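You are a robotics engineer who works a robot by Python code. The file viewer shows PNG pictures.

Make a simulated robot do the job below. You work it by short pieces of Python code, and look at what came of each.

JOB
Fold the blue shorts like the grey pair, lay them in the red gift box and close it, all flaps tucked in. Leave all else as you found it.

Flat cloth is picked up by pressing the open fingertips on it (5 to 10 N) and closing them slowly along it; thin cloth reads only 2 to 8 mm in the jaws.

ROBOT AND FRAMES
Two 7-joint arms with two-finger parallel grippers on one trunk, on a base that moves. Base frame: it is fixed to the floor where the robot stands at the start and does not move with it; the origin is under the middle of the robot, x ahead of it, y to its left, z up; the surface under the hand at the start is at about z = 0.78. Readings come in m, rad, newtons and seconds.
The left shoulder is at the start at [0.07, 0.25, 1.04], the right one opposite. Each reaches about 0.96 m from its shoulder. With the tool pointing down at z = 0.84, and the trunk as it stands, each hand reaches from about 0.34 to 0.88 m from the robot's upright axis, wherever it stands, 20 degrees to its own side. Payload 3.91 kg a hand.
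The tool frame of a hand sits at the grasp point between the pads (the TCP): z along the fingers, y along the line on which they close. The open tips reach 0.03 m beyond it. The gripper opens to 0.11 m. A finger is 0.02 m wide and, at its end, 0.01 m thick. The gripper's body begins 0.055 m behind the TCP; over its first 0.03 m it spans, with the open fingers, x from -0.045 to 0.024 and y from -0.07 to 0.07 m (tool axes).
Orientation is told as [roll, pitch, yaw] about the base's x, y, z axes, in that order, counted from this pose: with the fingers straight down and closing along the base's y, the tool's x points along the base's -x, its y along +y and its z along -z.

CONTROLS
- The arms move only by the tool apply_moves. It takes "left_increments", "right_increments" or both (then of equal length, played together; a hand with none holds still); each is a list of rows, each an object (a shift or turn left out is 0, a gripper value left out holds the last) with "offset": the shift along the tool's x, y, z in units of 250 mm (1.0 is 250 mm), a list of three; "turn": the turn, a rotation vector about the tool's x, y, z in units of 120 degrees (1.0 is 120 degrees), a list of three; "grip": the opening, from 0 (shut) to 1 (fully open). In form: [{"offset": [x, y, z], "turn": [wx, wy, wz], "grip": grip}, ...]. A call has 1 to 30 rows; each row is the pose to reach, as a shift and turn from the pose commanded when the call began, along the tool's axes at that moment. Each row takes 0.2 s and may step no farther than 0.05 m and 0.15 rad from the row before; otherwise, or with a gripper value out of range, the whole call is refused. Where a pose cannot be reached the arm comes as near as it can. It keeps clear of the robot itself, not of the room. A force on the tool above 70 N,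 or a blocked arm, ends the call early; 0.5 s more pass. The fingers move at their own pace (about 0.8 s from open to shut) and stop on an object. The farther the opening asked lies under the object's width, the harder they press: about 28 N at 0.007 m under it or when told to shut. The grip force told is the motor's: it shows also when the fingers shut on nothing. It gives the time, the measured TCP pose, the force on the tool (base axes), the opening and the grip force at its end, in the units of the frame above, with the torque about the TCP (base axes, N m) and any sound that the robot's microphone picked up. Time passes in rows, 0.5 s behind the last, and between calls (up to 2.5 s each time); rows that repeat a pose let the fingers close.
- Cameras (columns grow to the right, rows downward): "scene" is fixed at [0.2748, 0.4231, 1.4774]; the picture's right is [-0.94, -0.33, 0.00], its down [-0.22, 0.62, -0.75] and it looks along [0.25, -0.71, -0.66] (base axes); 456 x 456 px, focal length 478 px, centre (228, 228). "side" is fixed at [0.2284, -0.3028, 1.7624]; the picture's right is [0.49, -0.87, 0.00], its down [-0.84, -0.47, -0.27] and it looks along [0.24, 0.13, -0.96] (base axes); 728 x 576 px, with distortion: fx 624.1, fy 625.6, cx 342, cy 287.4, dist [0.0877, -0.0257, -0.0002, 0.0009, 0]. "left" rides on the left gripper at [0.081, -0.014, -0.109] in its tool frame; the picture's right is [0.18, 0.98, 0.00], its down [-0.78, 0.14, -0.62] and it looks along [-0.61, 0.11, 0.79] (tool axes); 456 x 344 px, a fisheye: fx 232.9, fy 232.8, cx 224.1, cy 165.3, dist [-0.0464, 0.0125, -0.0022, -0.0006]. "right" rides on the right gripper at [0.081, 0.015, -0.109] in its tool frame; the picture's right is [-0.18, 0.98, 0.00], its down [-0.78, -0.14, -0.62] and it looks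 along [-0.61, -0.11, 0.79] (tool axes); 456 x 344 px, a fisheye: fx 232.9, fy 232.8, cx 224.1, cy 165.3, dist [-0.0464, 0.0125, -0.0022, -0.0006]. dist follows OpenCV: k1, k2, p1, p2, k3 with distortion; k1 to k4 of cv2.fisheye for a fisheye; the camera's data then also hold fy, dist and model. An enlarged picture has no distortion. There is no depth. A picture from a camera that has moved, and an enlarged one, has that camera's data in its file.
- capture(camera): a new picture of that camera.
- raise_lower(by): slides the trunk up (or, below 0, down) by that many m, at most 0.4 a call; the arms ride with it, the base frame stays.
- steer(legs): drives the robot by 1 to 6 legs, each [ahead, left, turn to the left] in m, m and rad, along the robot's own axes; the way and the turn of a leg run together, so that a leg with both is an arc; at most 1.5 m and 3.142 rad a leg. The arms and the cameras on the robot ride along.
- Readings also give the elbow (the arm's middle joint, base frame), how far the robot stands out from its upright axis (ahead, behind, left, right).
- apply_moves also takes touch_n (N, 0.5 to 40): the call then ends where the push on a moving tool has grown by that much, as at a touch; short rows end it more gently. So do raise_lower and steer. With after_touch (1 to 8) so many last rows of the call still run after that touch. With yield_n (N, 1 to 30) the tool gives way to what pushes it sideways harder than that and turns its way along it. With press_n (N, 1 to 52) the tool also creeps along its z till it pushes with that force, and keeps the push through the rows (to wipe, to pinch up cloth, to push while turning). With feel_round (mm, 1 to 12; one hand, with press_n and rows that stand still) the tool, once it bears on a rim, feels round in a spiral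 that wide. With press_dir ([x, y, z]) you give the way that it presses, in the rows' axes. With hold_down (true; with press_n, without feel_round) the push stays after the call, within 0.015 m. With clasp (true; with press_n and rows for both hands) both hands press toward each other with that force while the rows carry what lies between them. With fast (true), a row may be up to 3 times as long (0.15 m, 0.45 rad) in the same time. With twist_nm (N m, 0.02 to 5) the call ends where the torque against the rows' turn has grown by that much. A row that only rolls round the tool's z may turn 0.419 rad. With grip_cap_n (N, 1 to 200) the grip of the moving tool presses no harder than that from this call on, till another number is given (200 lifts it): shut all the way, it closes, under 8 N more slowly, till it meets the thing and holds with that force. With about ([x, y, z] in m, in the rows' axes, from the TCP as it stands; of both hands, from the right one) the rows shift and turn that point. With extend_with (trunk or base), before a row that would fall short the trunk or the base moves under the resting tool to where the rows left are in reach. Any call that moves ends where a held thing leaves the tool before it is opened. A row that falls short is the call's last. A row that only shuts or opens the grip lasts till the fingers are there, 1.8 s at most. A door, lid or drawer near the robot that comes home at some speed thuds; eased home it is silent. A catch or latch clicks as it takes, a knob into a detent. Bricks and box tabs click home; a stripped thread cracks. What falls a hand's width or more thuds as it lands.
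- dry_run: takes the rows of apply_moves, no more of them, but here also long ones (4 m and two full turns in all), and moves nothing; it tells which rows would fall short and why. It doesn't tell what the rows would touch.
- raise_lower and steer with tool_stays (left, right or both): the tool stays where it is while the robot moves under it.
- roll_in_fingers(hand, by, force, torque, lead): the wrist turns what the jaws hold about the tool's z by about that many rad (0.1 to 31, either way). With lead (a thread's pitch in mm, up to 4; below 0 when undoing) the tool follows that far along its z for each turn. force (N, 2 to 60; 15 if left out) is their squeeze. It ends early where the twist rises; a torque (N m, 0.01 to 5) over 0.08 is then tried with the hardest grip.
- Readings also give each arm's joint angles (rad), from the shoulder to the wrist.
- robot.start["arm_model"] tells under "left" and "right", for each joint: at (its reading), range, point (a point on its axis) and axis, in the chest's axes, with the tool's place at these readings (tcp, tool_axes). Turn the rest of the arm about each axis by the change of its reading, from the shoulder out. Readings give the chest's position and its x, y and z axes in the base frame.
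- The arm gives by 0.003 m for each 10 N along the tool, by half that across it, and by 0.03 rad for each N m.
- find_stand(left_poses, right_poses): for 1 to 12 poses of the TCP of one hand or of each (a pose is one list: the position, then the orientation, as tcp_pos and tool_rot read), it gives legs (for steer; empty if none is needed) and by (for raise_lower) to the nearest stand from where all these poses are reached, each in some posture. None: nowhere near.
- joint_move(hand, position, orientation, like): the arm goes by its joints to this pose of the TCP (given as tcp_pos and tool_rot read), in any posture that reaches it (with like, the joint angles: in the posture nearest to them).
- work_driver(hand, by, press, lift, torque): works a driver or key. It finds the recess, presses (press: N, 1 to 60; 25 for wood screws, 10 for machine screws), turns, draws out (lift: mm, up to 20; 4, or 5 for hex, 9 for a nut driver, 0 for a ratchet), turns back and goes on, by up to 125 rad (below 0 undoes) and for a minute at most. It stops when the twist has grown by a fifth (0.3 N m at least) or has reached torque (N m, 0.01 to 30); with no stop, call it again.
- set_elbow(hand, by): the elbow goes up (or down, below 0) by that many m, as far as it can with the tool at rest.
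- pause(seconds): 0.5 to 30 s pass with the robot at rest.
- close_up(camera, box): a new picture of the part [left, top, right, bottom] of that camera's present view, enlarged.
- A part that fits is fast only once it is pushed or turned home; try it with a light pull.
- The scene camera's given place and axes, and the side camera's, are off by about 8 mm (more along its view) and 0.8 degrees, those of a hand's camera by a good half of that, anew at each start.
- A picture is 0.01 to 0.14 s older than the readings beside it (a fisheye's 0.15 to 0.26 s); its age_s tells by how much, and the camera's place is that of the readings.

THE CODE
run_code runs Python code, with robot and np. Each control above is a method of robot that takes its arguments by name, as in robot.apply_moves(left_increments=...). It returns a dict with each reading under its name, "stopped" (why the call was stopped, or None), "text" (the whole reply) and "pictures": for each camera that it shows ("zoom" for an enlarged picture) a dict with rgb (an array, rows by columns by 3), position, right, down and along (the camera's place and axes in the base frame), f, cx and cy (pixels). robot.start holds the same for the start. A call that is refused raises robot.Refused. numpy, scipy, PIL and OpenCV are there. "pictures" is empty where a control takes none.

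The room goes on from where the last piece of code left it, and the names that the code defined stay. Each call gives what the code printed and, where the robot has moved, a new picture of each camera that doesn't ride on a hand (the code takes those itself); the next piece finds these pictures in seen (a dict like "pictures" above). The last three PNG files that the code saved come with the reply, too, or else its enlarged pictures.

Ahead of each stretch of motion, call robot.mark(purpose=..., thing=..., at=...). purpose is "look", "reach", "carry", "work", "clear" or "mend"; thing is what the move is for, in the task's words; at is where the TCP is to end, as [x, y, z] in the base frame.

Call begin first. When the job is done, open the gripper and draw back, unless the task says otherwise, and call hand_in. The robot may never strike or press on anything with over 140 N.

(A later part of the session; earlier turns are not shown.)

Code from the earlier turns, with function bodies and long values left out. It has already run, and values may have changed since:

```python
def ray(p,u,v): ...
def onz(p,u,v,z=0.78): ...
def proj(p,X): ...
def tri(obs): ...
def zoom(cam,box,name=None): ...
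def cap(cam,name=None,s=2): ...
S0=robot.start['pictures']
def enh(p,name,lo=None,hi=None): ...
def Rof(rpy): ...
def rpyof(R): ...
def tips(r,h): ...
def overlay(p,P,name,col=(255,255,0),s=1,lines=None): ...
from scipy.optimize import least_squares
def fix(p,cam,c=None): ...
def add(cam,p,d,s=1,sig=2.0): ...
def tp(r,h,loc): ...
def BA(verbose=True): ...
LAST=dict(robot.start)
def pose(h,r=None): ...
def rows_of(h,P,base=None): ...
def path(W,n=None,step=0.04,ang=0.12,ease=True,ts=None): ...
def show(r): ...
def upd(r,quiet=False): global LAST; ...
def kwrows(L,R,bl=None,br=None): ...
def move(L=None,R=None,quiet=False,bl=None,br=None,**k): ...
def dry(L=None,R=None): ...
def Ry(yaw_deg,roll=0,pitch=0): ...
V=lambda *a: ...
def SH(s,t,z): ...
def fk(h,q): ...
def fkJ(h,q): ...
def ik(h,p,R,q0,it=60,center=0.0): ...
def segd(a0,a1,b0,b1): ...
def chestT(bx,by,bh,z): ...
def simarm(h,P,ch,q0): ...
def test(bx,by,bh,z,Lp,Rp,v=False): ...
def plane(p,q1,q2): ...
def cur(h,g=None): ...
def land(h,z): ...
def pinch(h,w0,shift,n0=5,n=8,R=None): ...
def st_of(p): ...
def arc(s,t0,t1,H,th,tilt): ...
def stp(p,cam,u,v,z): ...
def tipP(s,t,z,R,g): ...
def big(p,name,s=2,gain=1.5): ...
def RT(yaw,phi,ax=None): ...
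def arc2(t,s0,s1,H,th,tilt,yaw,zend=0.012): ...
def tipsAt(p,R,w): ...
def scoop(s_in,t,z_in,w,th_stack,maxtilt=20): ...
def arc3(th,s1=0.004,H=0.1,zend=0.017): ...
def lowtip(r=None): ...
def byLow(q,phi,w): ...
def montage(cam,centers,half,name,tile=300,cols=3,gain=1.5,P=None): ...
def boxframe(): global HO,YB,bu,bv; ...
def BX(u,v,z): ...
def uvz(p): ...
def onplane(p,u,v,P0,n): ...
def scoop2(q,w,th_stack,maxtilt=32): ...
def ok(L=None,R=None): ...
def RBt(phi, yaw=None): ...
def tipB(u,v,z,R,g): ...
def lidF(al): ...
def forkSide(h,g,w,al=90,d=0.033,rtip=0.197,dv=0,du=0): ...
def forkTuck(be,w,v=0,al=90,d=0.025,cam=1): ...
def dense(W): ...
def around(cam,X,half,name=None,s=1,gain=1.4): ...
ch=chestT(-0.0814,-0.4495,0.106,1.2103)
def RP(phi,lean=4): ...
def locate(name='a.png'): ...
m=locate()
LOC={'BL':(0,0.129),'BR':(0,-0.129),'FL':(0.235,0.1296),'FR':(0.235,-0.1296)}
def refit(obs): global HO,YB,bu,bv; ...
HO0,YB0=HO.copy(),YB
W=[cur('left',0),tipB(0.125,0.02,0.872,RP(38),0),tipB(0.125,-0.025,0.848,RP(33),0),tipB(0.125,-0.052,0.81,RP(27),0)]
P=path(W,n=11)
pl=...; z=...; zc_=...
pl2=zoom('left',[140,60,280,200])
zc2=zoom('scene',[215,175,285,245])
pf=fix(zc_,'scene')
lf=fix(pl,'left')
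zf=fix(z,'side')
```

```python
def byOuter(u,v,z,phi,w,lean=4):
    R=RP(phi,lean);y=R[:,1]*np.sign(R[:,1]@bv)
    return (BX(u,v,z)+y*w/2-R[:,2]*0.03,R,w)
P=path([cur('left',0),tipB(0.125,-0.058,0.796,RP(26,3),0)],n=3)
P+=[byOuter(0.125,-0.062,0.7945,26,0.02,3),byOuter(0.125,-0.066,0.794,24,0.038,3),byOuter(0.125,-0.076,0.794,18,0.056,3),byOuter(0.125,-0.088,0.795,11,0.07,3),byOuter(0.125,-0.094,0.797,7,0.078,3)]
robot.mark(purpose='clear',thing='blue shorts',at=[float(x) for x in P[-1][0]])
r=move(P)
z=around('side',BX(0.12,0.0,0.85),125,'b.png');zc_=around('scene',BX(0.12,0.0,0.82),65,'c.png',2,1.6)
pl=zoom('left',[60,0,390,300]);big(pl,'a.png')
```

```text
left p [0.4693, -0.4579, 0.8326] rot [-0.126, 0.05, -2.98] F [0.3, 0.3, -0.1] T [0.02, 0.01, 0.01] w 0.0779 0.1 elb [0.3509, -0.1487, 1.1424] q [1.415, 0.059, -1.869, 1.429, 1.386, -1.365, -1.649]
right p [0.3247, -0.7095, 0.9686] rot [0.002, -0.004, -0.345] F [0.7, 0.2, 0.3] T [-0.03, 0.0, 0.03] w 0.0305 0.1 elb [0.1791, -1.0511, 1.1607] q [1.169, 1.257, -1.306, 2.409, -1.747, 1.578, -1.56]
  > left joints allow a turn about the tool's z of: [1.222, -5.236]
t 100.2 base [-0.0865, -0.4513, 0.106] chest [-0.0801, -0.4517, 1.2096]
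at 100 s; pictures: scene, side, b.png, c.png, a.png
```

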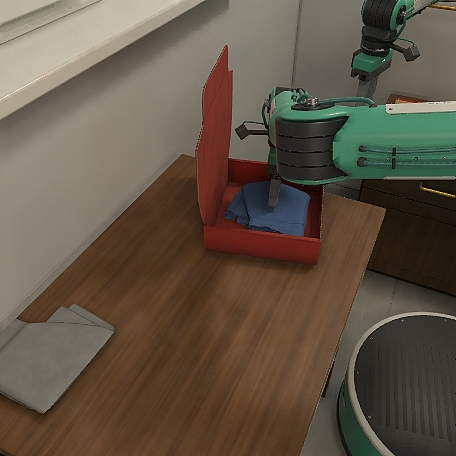

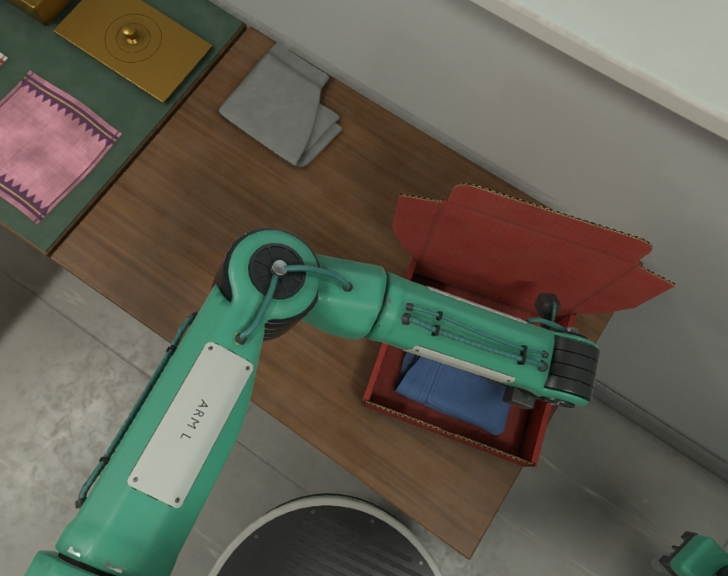

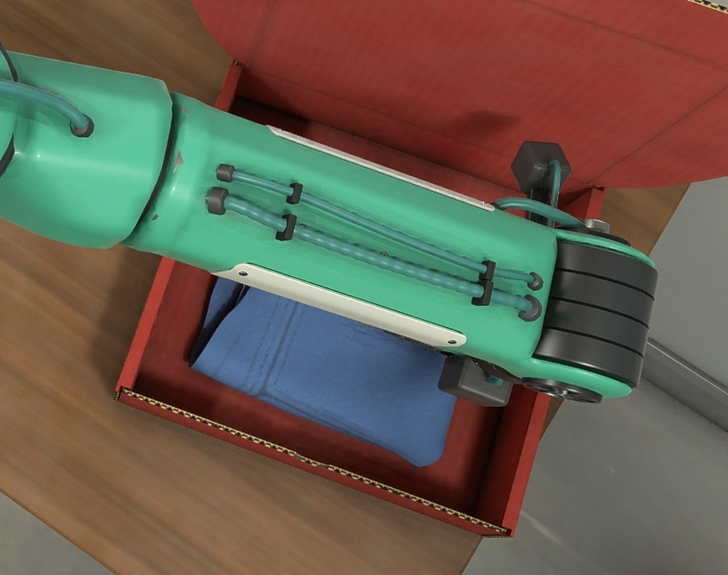

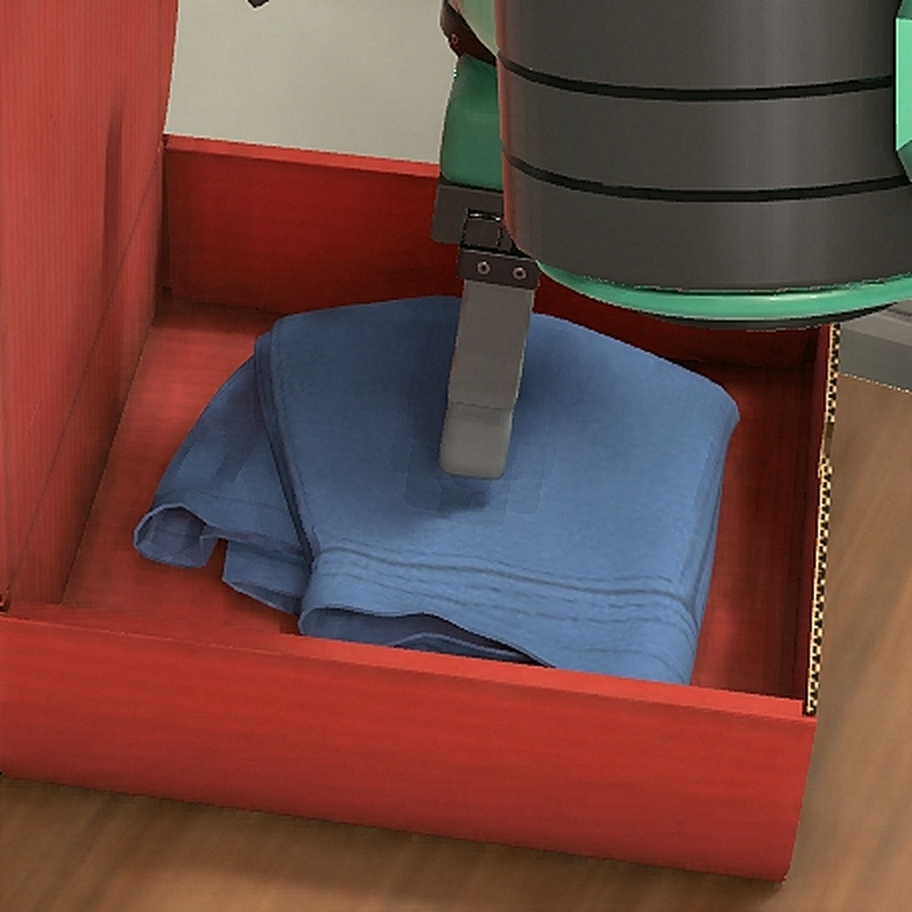

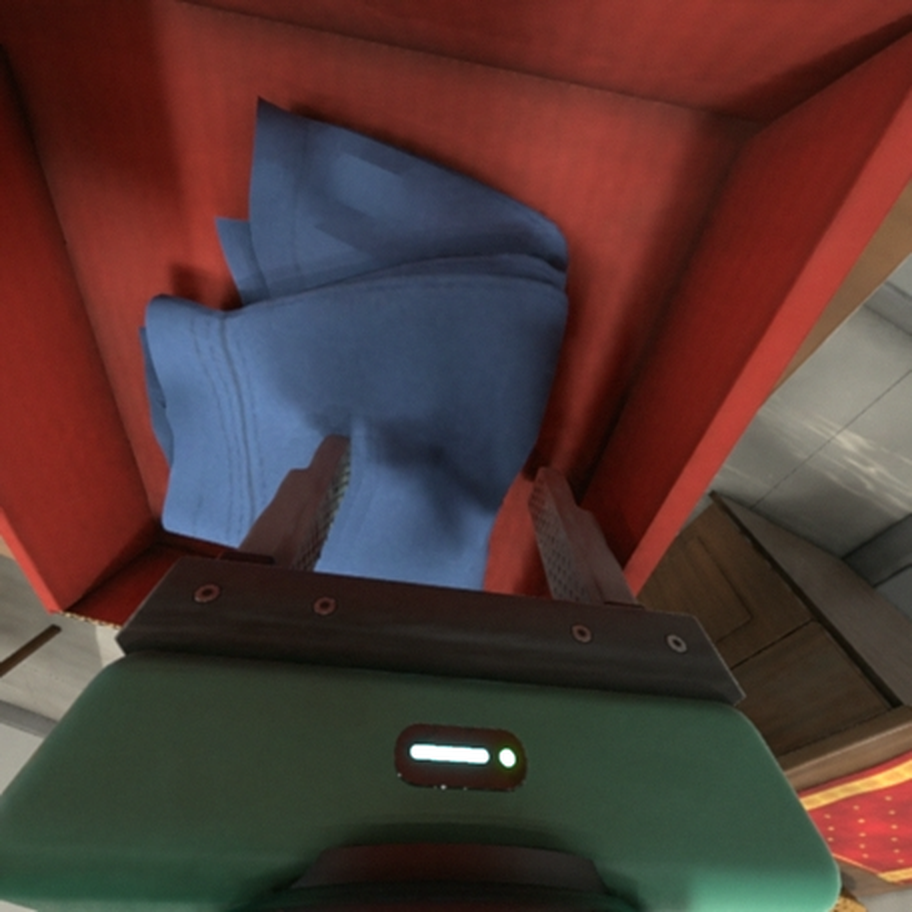

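```python
RV=Ry(YB-90)
P=path([cur('left',0.078),tipB(0.125,-0.056,0.845,RP(4,2),0.078),tipB(0.128,-0.05,0.862,Ry(YB-140),0.05),tipB(0.125,-0.042,0.848,RV,0.03)],n=15)
print(np.round([uvz(p+R@V(0.0885,-0.016,-0.126)) for p,R,g in P],3)[:,0])
if ok(P):
    robot.mark(purpose='reach',thing='blue shorts',at=[float(x) for x in P[-1][0]])
    r=move(P)
    z=around('side',BX(0.12,0.0,0.85),125,'b.png');zc_=around('scene',BX(0.12,0.0,0.82),65,'c.png',2,1.6)
    pl=zoom('left',[60,0,390,300]);big(pl,'a.png')
```

```text
[0.043 0.042 0.044 0.047 0.052 0.059 0.067 0.077 0.088 0.099 0.11  0.12
 0.129 0.136 0.141]
every row is in reach
left p [0.4684, -0.4437, 0.878] rot [0.005, -0.005, -1.416] F [-0.1, 0.0, 0.1] T [0.04, 0.01, 0.0] w 0.0305 0.1 elb [0.3419, -0.1001, 1.1424] q [1.415, 0.187, -1.733, 1.546, 1.412, -1.372, -0.129]
right p [0.3247, -0.7097, 0.9685] rot [0.002, -0.004, -0.345] F [0.3, -0.2, 0.3] T [0.01, -0.02, -0.03] w 0.0305 0.0 elb [0.1784, -1.049, 1.1604] q [1.173, 1.258, -1.304, 2.41, -1.742, 1.581, -1.56]
  > left joints allow a turn about the tool's z of: [2.793, -3.142]
t 104.0 base [-0.0865, -0.4513, 0.106] chest [-0.0818, -0.4506, 1.2086]
at 104 s; pictures: scene, side, b.png, c.png, a.png
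```

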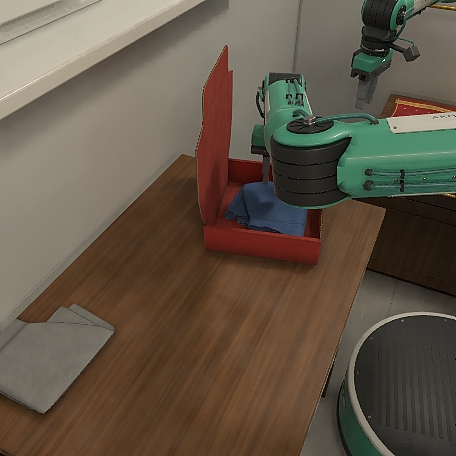

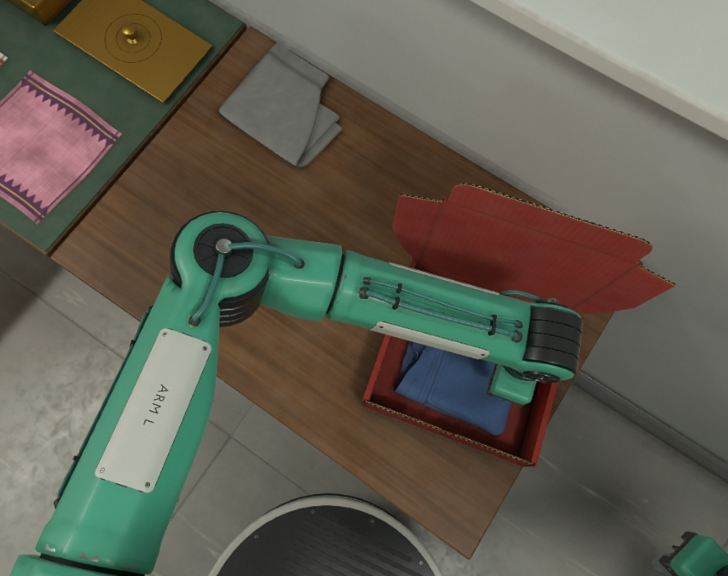

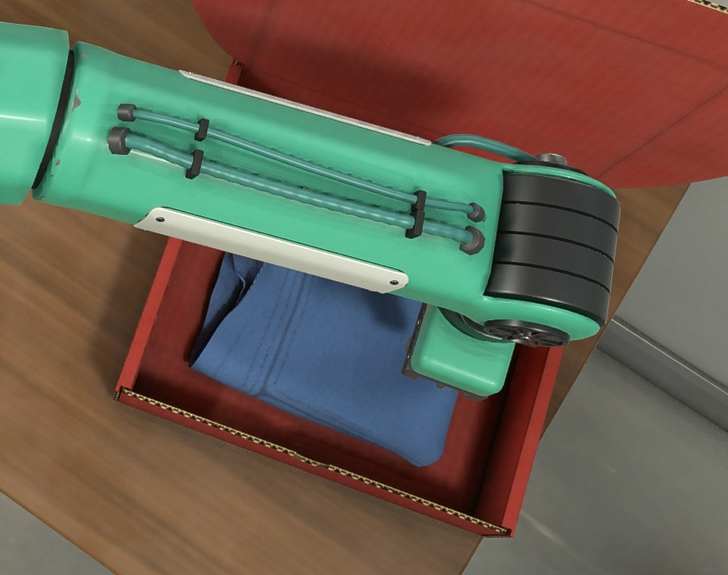

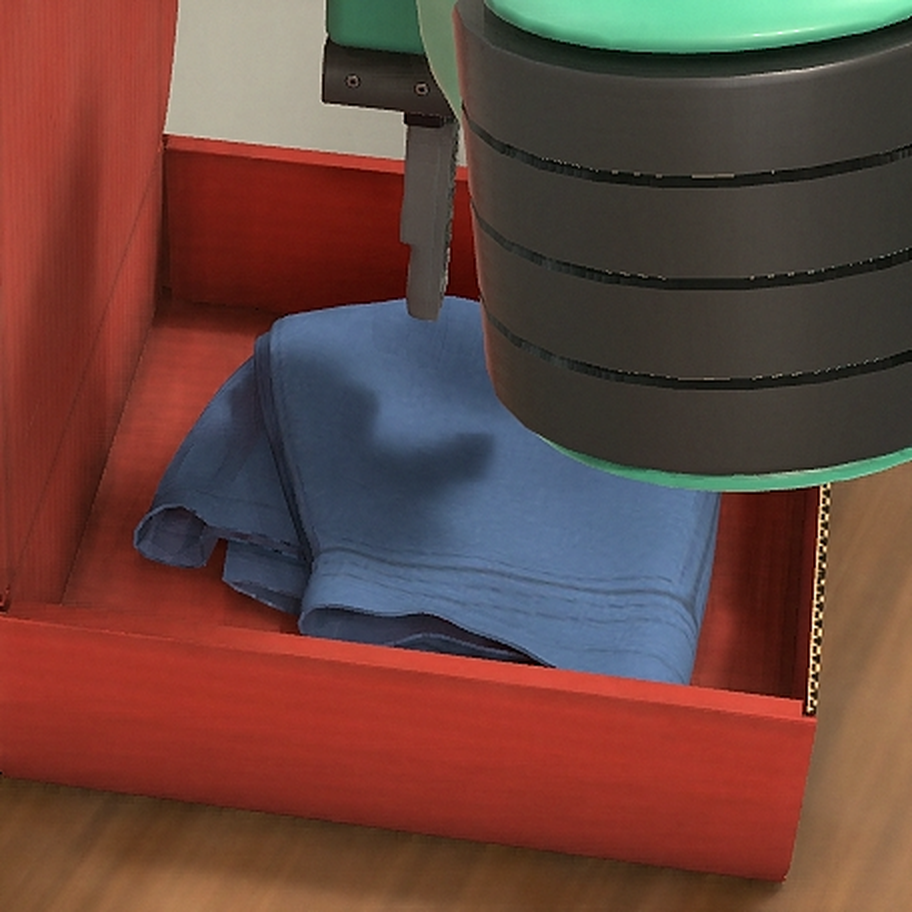

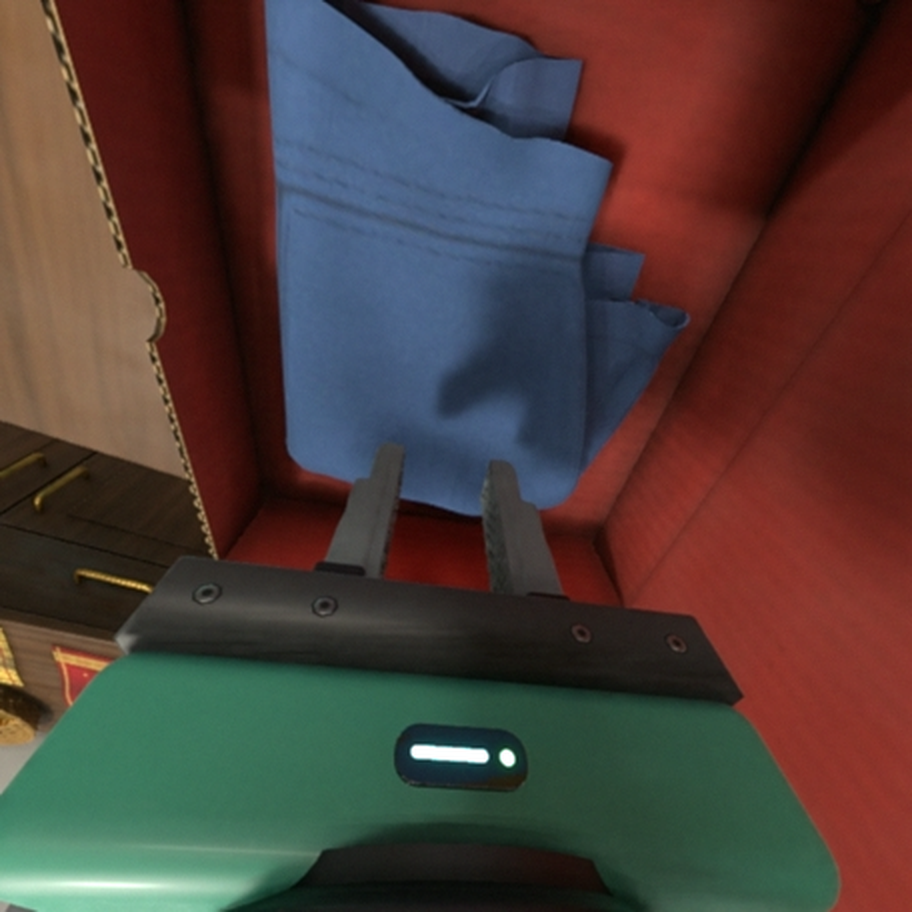

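```python
lf=fix(pl,'left');pf=fix(zc_,'scene')
for k,q,zz in[('waistA',(583,60),0.79),('waistB',(612,162),0.805),('hemB',(643,254),0.79),('hemA',(688,320),0.79),('foldSpine',(290,455),0.798)]: print(k,uvz(onz(lf,q[0]/2,q[1]/2,zz)))
X,e=tri([(pf,440/2,297/2),(lf,470/2,515/2)]);print('roll',uvz(X),e)
for zz in(0.81,0.82,0.83): print(zz,uvz(onz(lf,235,257,zz)),uvz(onz(pf,220,148,zz)))
```

```text
waistA [0.1003 0.0884 0.79  ]
waistB [0.084  0.0641 0.805 ]
hemB [0.0539 0.0415 0.79  ]
hemA [0.0205 0.0214 0.79  ]
foldSpine [ 0.2091 -0.0791  0.798 ]
roll [ 0.104  -0.0896  0.8174] [0.00017156400860777996, 0.0001715640086078367]
0.81 [ 0.1029 -0.0943  0.81  ] [ 0.1029 -0.1007  0.81  ]
0.82 [ 0.1049 -0.0869  0.82  ] [ 0.1041 -0.0865  0.82  ]
0.83 [ 0.1069 -0.0795  0.83  ] [ 0.1053 -0.0724  0.83  ]
at 104 s; pictures: none, as the robot has not moved
```

```python
P=path([cur('left',0.03),tipB(0.118,-0.06,0.822,RV,0.03),tipB(0.118,-0.066,0.80,RV,0.048)],n=6)
robot.mark(purpose='work',thing='blue shorts',at=[float(x) for x in P[-1][0]])
r=move(P,quiet=True);print(r['left_wrist_force'],r['stopped'])
hL=forkSide('left',0,0.03,rtip=0.232);hR=forkSide('right',0,0.03,rtip=0.232)
Lp=path([cur('left',0.048),tipB(0.12,-0.05,0.87,RV,0.048),tipB(0.115,0.07,1.0,RV,0.04),tipB(0.075,0.14,1.075,RV,0.03),hL],n=18)
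Rp=path([cur('right',0.03),tipB(0.15,-0.24,1.05,Ry(-50),0.03),tipB(0.06,-0.17,1.08,Ry(-72),0.03),hR],n=18)
l=simarm('left',Lp,ch,LAST['left_joint angles']);r_=simarm('right',Rp,ch,LAST['right_joint angles'])
def mind(l,r_): return [round(float(min(segd(A_[2][i],A_[2][i+1],B_[2][j],B_[2][j+1]) for i in range(3) for j in range(3))),2) for A_,B_ in zip(l,r_)]
print(mind(l,r_))
if ok(Lp,Rp) and min(mind(l,r_))>0.17:
    robot.mark(purpose='reach',thing='side flaps of the red gift box',at=[float(x) for x in hL[0]])
    r=move(Lp,Rp)
    z=around('side',BX(0.12,0.0,0.83),110,'b.png')
    pl=zoom('left',[130,50,320,240]);big(pl,'a.png');pr=zoom('right',[130,50,320,240]);big(pr,'c.png')
```

```text
[0.6, -0.1, 1.8] None
[0.29, 0.28, 0.27, 0.26, 0.26, 0.26, 0.27, 0.28, 0.29, 0.3, 0.31, 0.31, 0.31, 0.31, 0.31, 0.31, 0.3, 0.3]
every row is in reach
left p [0.5569, -0.2327, 1.107] rot [0.0, -0.002, -1.41] F [-0.4, -0.1, -0.7] T [0.0, 0.0, 0.01] w 0.0305 0.1 elb [0.2875, 0.0278, 1.2639] q [1.709, 0.534, -1.555, 1.463, 1.677, -1.663, -0.576]
right p [0.6075, -0.5298, 1.1081] rot [0.001, 0.003, -1.411] F [0.0, 0.2, -0.8] T [-0.01, 0.03, 0.04] w 0.0305 0.1 elb [0.3917, -0.8237, 1.2324] q [1.616, 0.489, -1.41, 1.381, -1.566, 1.751, -0.735]
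  > left joints allow a turn about the tool's z of: [2.269, -3.665]
  > right joints allow a turn about the tool's z of: [3.665, -2.269]
t 110.1 base [-0.0865, -0.4513, 0.106] chest [-0.0799, -0.4487, 1.2128]
at 110 s; pictures: scene, side, b.png, a.png, c.png
```

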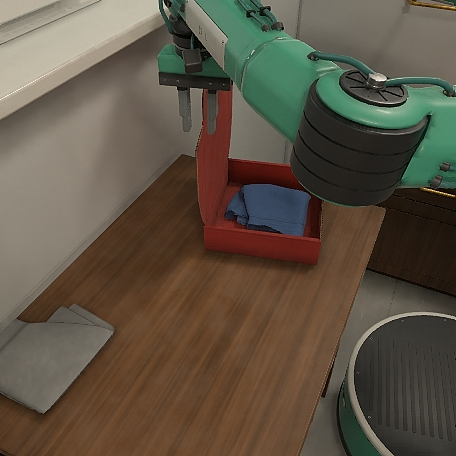

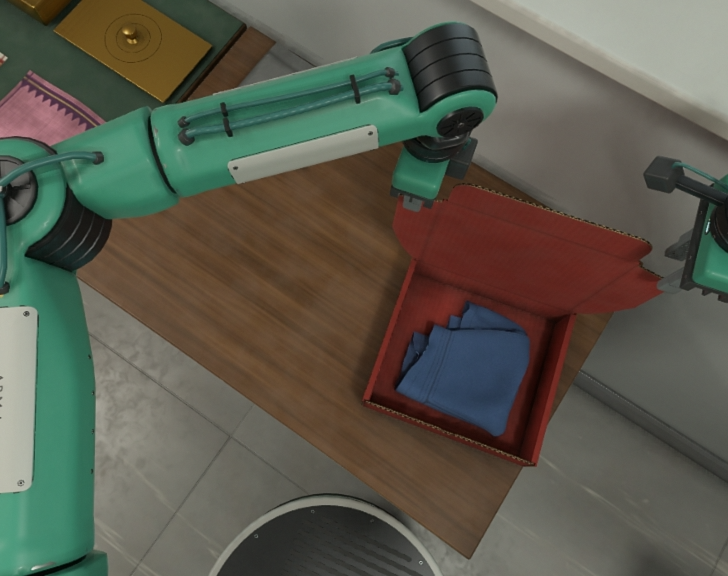

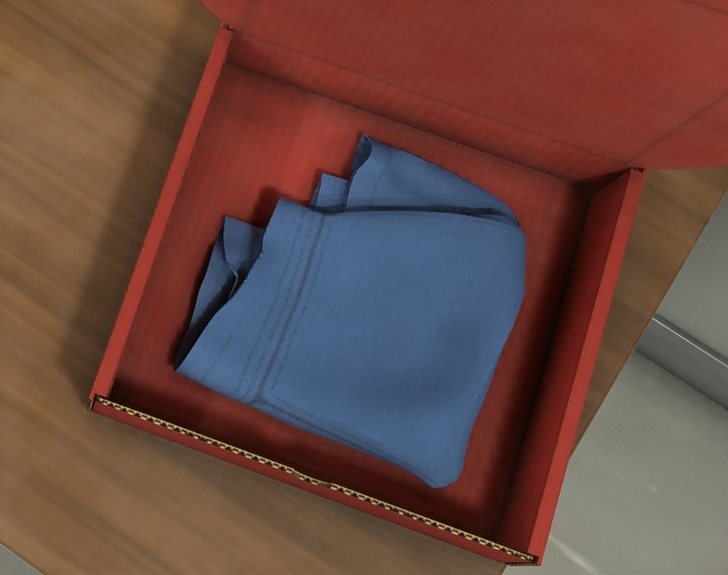

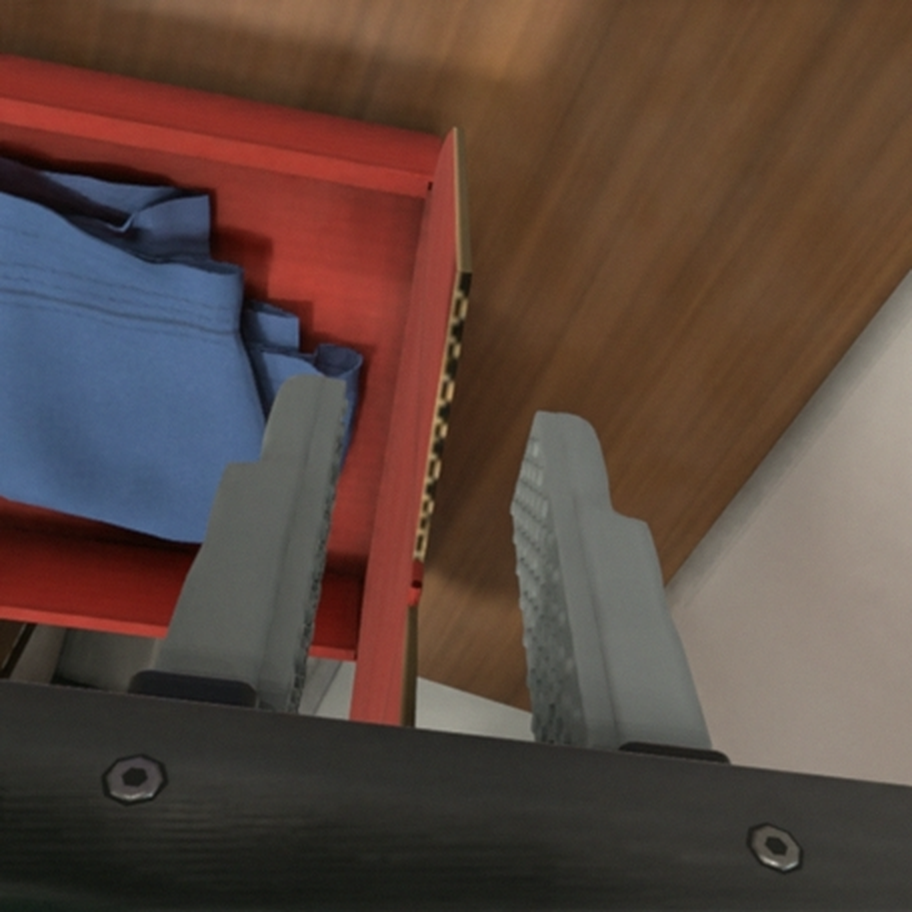

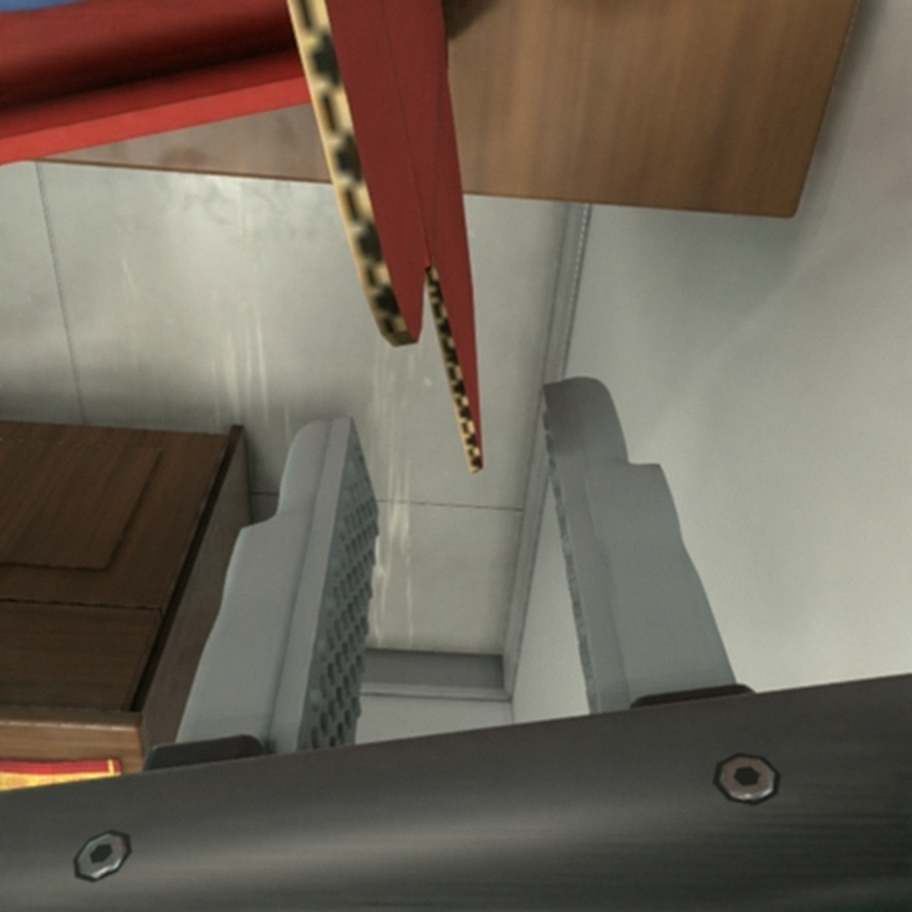

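```python
zf=fix(z,'side')
Bq={k:uvz(onz(zf,*q,zz)) for k,q,zz in[('foldSpine',(447,488),.798),('foldHip',(526,232),.80),('waistSpine',(175,370),.805),('waistB',(279,198),.805),('waistA',(224,215),.79),('hemB',(322,173),.79),('hemA',(362,134),.79)]}
for k,v in Bq.items(): print(k,v,'along',round(v[1]-(Bq['foldSpine'][1]+Bq['foldHip'][1])/2,3),'across',round(Bq['foldSpine'][0]-v[0],3))
for h,p,qs in(('left',pl,[(345,379),(537,412)]),('right',pr,[(349,418),(546,381)])):
    w=LAST[h+'_gripper_width']/2
    K=[tp(LAST,h,[0.01,-w,0.03]),tp(LAST,h,[0.01,w,0.03])];print(h,proj(fix(p,h),K)*2,qs)
lf=fix(pl,'left');rf=fix(pr,'right')
print('L flap tip',uvz(onz(lf,464/2,272/2,1.049)),'crease',uvz(onz(lf,416/2,585/2,1.0735)))
print('R flap tip',uvz(onz(rf,477/2,470/2,1.049)),'root',uvz(onz(rf,430/2,268/2,1.067)))
for h in('left','right'): print(uvz(tp(LAST,h,[0,0,0.03])))
m=locate()
```

```text
foldSpine [ 0.2074 -0.0806  0.798 ] along 0.001 across 0.0
foldHip [ 0.0472 -0.0833  0.8   ] along -0.001 across 0.16
waistSpine [0.1982 0.0882 0.805 ] along 0.17 across 0.009
waistB [0.0796 0.0625 0.805 ] along 0.144 across 0.128
waistA [0.0971 0.0897 0.79  ] along 0.172 across 0.11
hemB [0.0516 0.0416 0.79  ] along 0.123 across 0.156
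hemA [0.0195 0.0257 0.79  ] along 0.108 across 0.188
left [[359.873  378.4423]
 [541.0393 407.1959]] [(345, 379), (537, 412)]
right [[353.2688 419.0715]
 [534.4064 389.7038]] [(349, 418), (546, 381)]
L flap tip [0.004  0.1707 1.049 ] crease [0.0037 0.116  1.0735]
R flap tip [ 0.0006 -0.172   1.049 ] root [ 0.0005 -0.1216  1.067 ]
[0.0046 0.1506 1.077 ]
[ 0.0018 -0.1506  1.0781]
at 110 s; pictures: a.png
```

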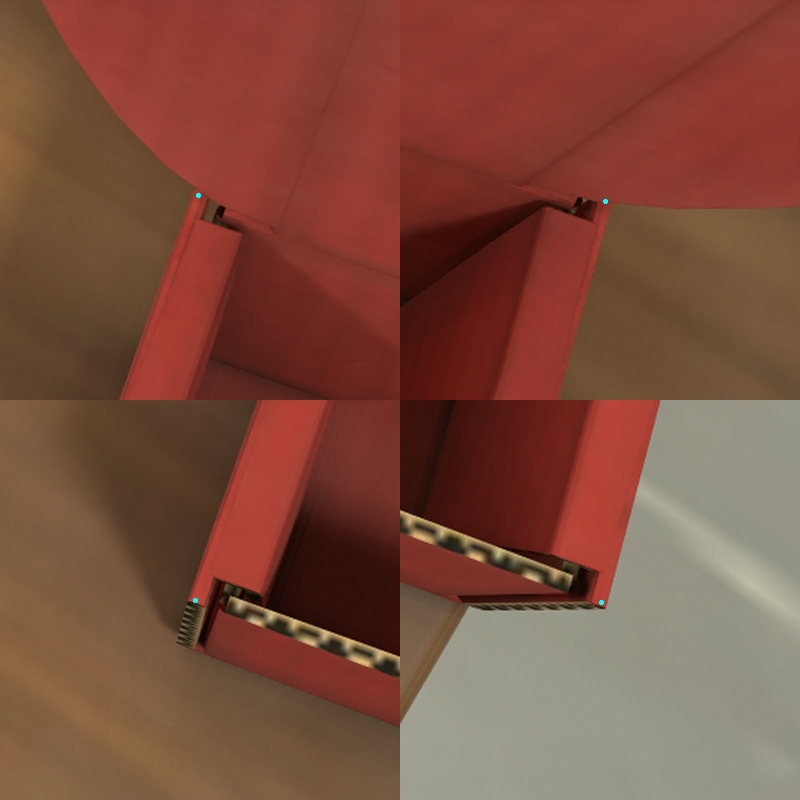

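```python
HU=0.002;RT_=0.198;D=0.03;WF=0.0045
def side_rows(h,g0,g1,w0,w1,n,ease=True):
    s=np.arange(1,n+1)/n
    if ease: s=0.5*s+0.5*s*s*(3-2*s)
    return [forkSide(h,g0+(g1-g0)*x,w0+(w1-w0)*x,d=D,rtip=RT_) for x in s]
def down(h): return path([cur(h,0.03),forkSide(h,0,0.022,d=D,rtip=0.215),forkSide(h,0,0.014,d=D,rtip=RT_)],n=4)+[forkSide(h,0,WF,d=D,rtip=RT_)]
Lp=down('left');Rp=down('right')
ok(Lp+side_rows('left',0,140,WF,WF,14),Rp+side_rows('right',0,140,WF,WF,14))
robot.mark(purpose='reach',thing='side flaps of the red gift box',at=[float(x) for x in Lp[-1][0]])
r=move(Lp,Rp,quiet=True);print(r['stopped'],r['left_wrist_force'],r['right_wrist_force'],r['left_gripper_width'],r['right_gripper_width'])
Lp=side_rows('left',0,60,WF,WF,9);Rp=side_rows('right',0,60,WF,WF,9)
robot.mark(purpose='work',thing='side flaps of the red gift box',at=[float(x) for x in Lp[-1][0]])
r=move(Lp,Rp)
pl=zoom('left',[130,50,320,240]);big(pl,'a.png');pr=zoom('right',[130,50,320,240]);big(pr,'c.png')
```

```text
every row is in reach
None [0.9, 0.5, 0.3] [0.5, -0.4, -0.6] 0.0046 0.0039
left p [0.5382, -0.2538, 1.0746] rot [0.006, 0.0, -0.364] F [-0.1, 5.1, 0.6] T [0.04, 0.01, -0.04] w 0.0058 2.2 elb [0.2907, 0.0248, 1.2496] q [1.684, 0.529, -1.593, 1.545, 1.66, -1.609, 0.55]
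right p [0.5784, -0.5155, 1.0739] rot [0.006, -0.001, -2.456] F [-1.0, -3.6, 0.2] T [-0.01, -0.02, 0.14] w 0.006 7.0 elb [0.3847, -0.83, 1.2158] q [1.573, 0.51, -1.431, 1.494, -1.587, 1.71, 0.4]
  > left joints allow a turn about the tool's z of: [3.491, -2.443]
  > right joints allow a turn about the tool's z of: [2.618, -3.316]
t 114.5 base [-0.0865, -0.4513, 0.106] chest [-0.0798, -0.4483, 1.2114]
at 115 s; pictures: scene, side, a.png, c.png
```

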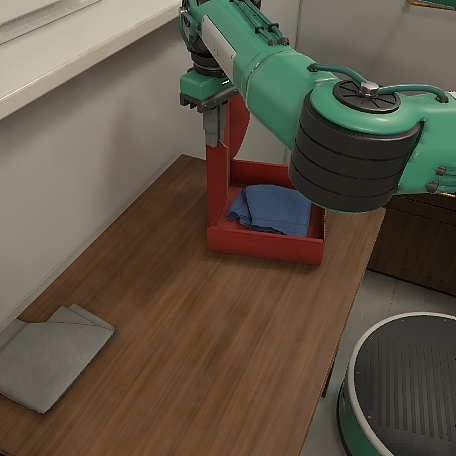

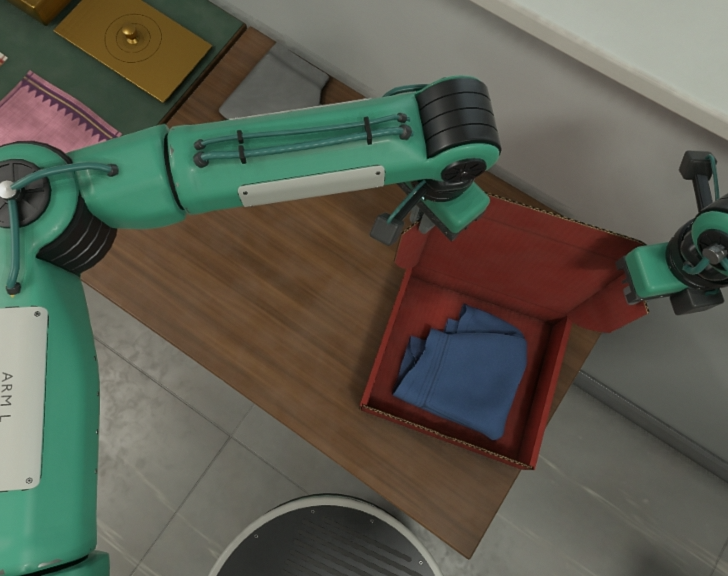

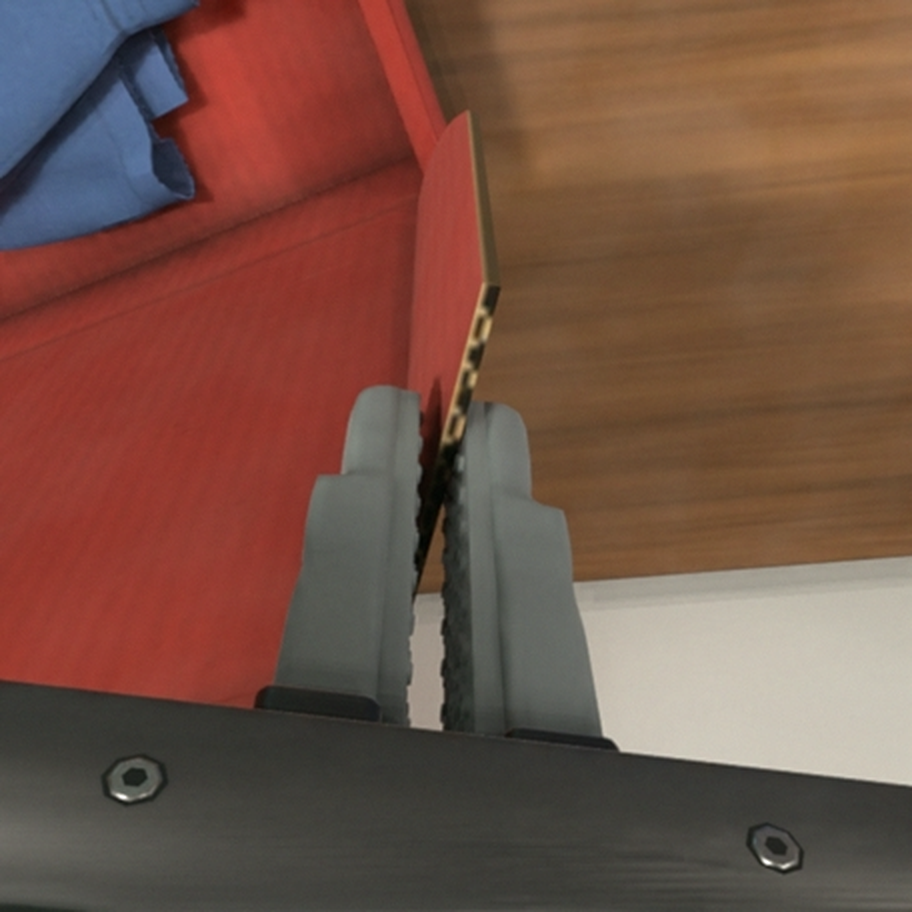

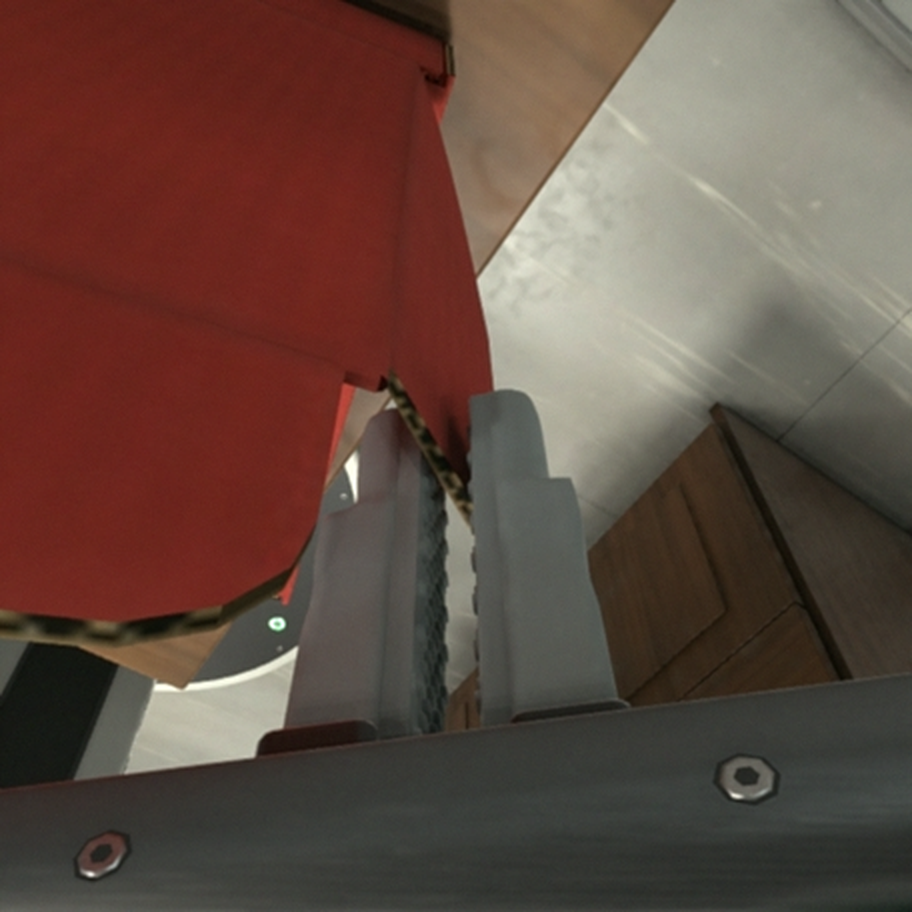

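```python
m=locate('a.png')
z=zoom('side',[380,170,680,400]);big(z,'b.png',1,1.3)
zc_=zoom('scene',[170,70,340,275]);big(zc_,'c.png',2,1.3)
lf=fix(pl,'left');rf=fix(pr,'right')
print('L flap tip',uvz(onz(lf,491/2,287/2,1.049)),'L kink',uvz(onz(lf,467/2,111/2,0.943)))
print('R root',uvz(onz(rf,391/2,378/2,1.067)),'R hinge',uvz(onz(rf,422/2,70/2,0.847)))
for h in('left','right'): print(uvz(tp(LAST,h,[0,0,0.03])))
```

```text
L flap tip [0.0491 0.1504 1.049 ] L kink [0.0509 0.1497 0.943 ]
R root [ 0.006 -0.117  1.067] R hinge [ 0.0084 -0.117   0.847 ]
[0.0263 0.133  1.0446]
[ 0.0282 -0.1321  1.0439]
at 115 s; pictures: a.png, b.png, c.png
```

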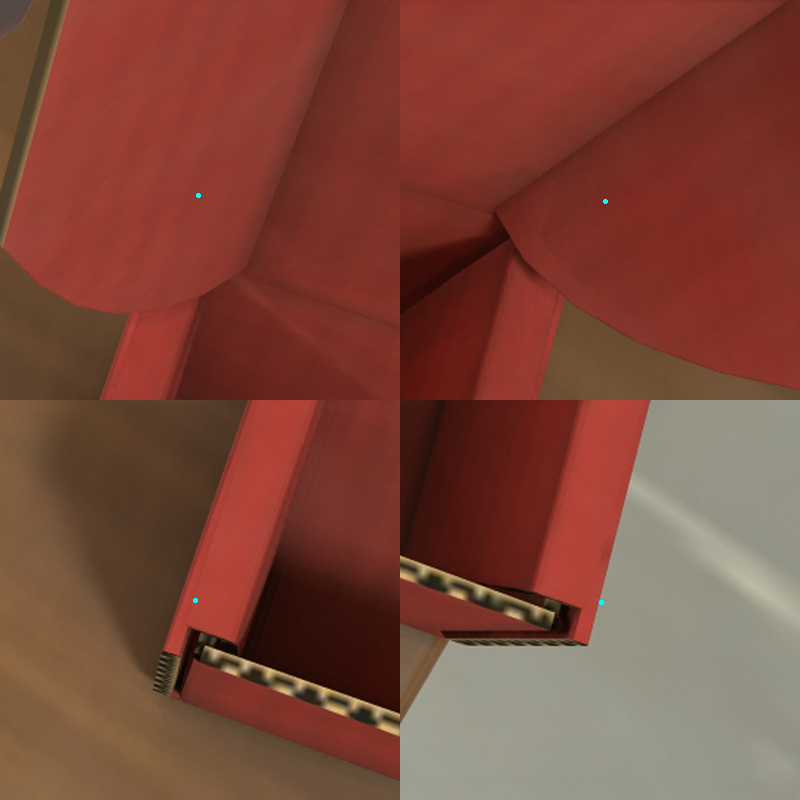

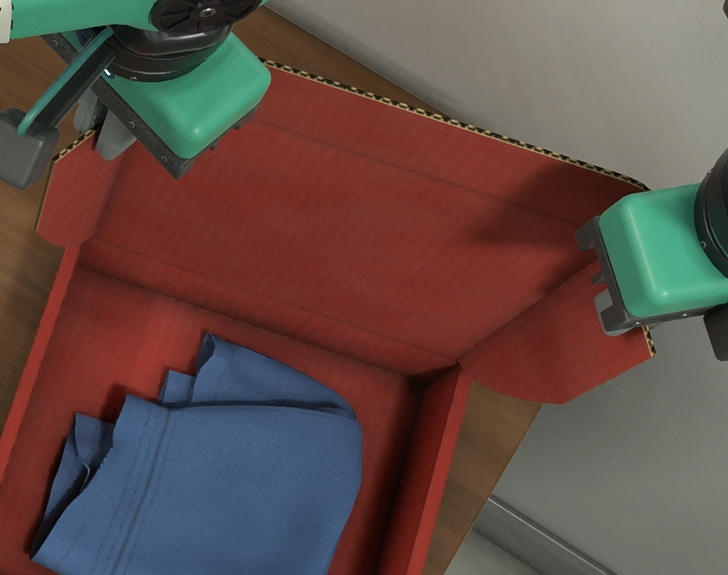

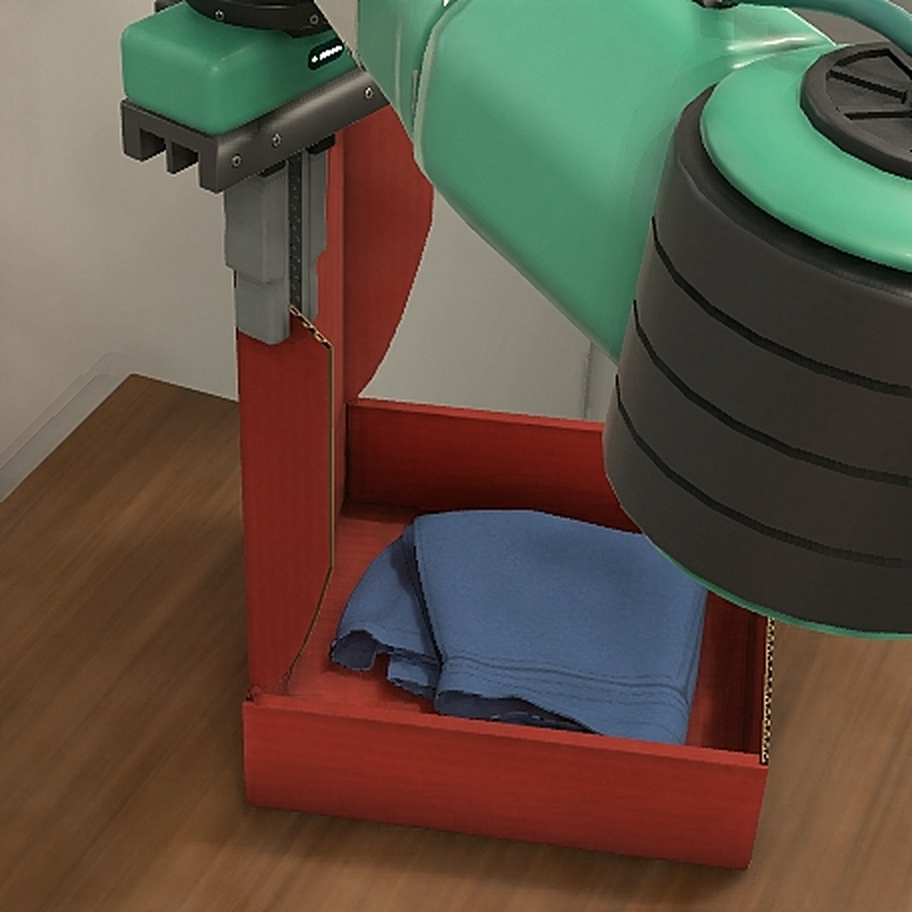

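```python
def forkS2(h,g,lead,w,d=0.026,du=0.005,rtip=RT_):
    p,R,_=forkSide(h,g,w,d=d,rtip=rtip,du=du);R2=forkSide(h,g+lead,w)[1]
    return (p,R2,w)
def rowsS(h):
    P=[forkS2(h,g,9,WF) for g in(56,62,70,78,85,91,94)]
    P+=[forkS2(h,91,5,0.010,d=0.027),forkS2(h,86,2,0.017,d=0.028),forkS2(h,80,0,0.024,d=0.029),forkS2(h,74,0,0.03,d=0.03),forkS2(h,70,0,0.034,d=0.03)]
    return P
Lp=rowsS('left');Rp=rowsS('right')
robot.mark(purpose='work',thing='side flaps of the red gift box',at=[float(x) for x in Lp[6][0]])
r=move(Lp,Rp)
pl=zoom('left',[130,50,320,240]);big(pl,'a.png');pr=zoom('right',[130,50,320,240]);big(pr,'c.png')
m=locate('b.png')
```

```text
left p [0.5319, -0.261, 1.074] rot [-0.006, 0.002, -0.195] F [0.3, 0.7, -0.1] T [0.03, 0.03, 0.0] w 0.0337 0.1 elb [0.2932, 0.0285, 1.254] q [1.681, 0.529, -1.59, 1.569, 1.667, -1.602, 0.745]
right p [0.5717, -0.5108, 1.0728] rot [-0.009, 0.001, -2.635] F [-0.3, 0.5, -0.3] T [-0.05, 0.01, 0.02] w 0.034 0.1 elb [0.3839, -0.8323, 1.2121] q [1.566, 0.511, -1.424, 1.518, -1.581, 1.707, 0.6]
  > left joints allow a turn about the tool's z of: [3.665, -2.269]
  > right joints allow a turn about the tool's z of: [2.269, -3.491]
t 117.5 base [-0.0865, -0.4513, 0.106] chest [-0.0794, -0.4497, 1.2128]
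at 117 s; pictures: scene, side, a.png, c.png, b.png
```

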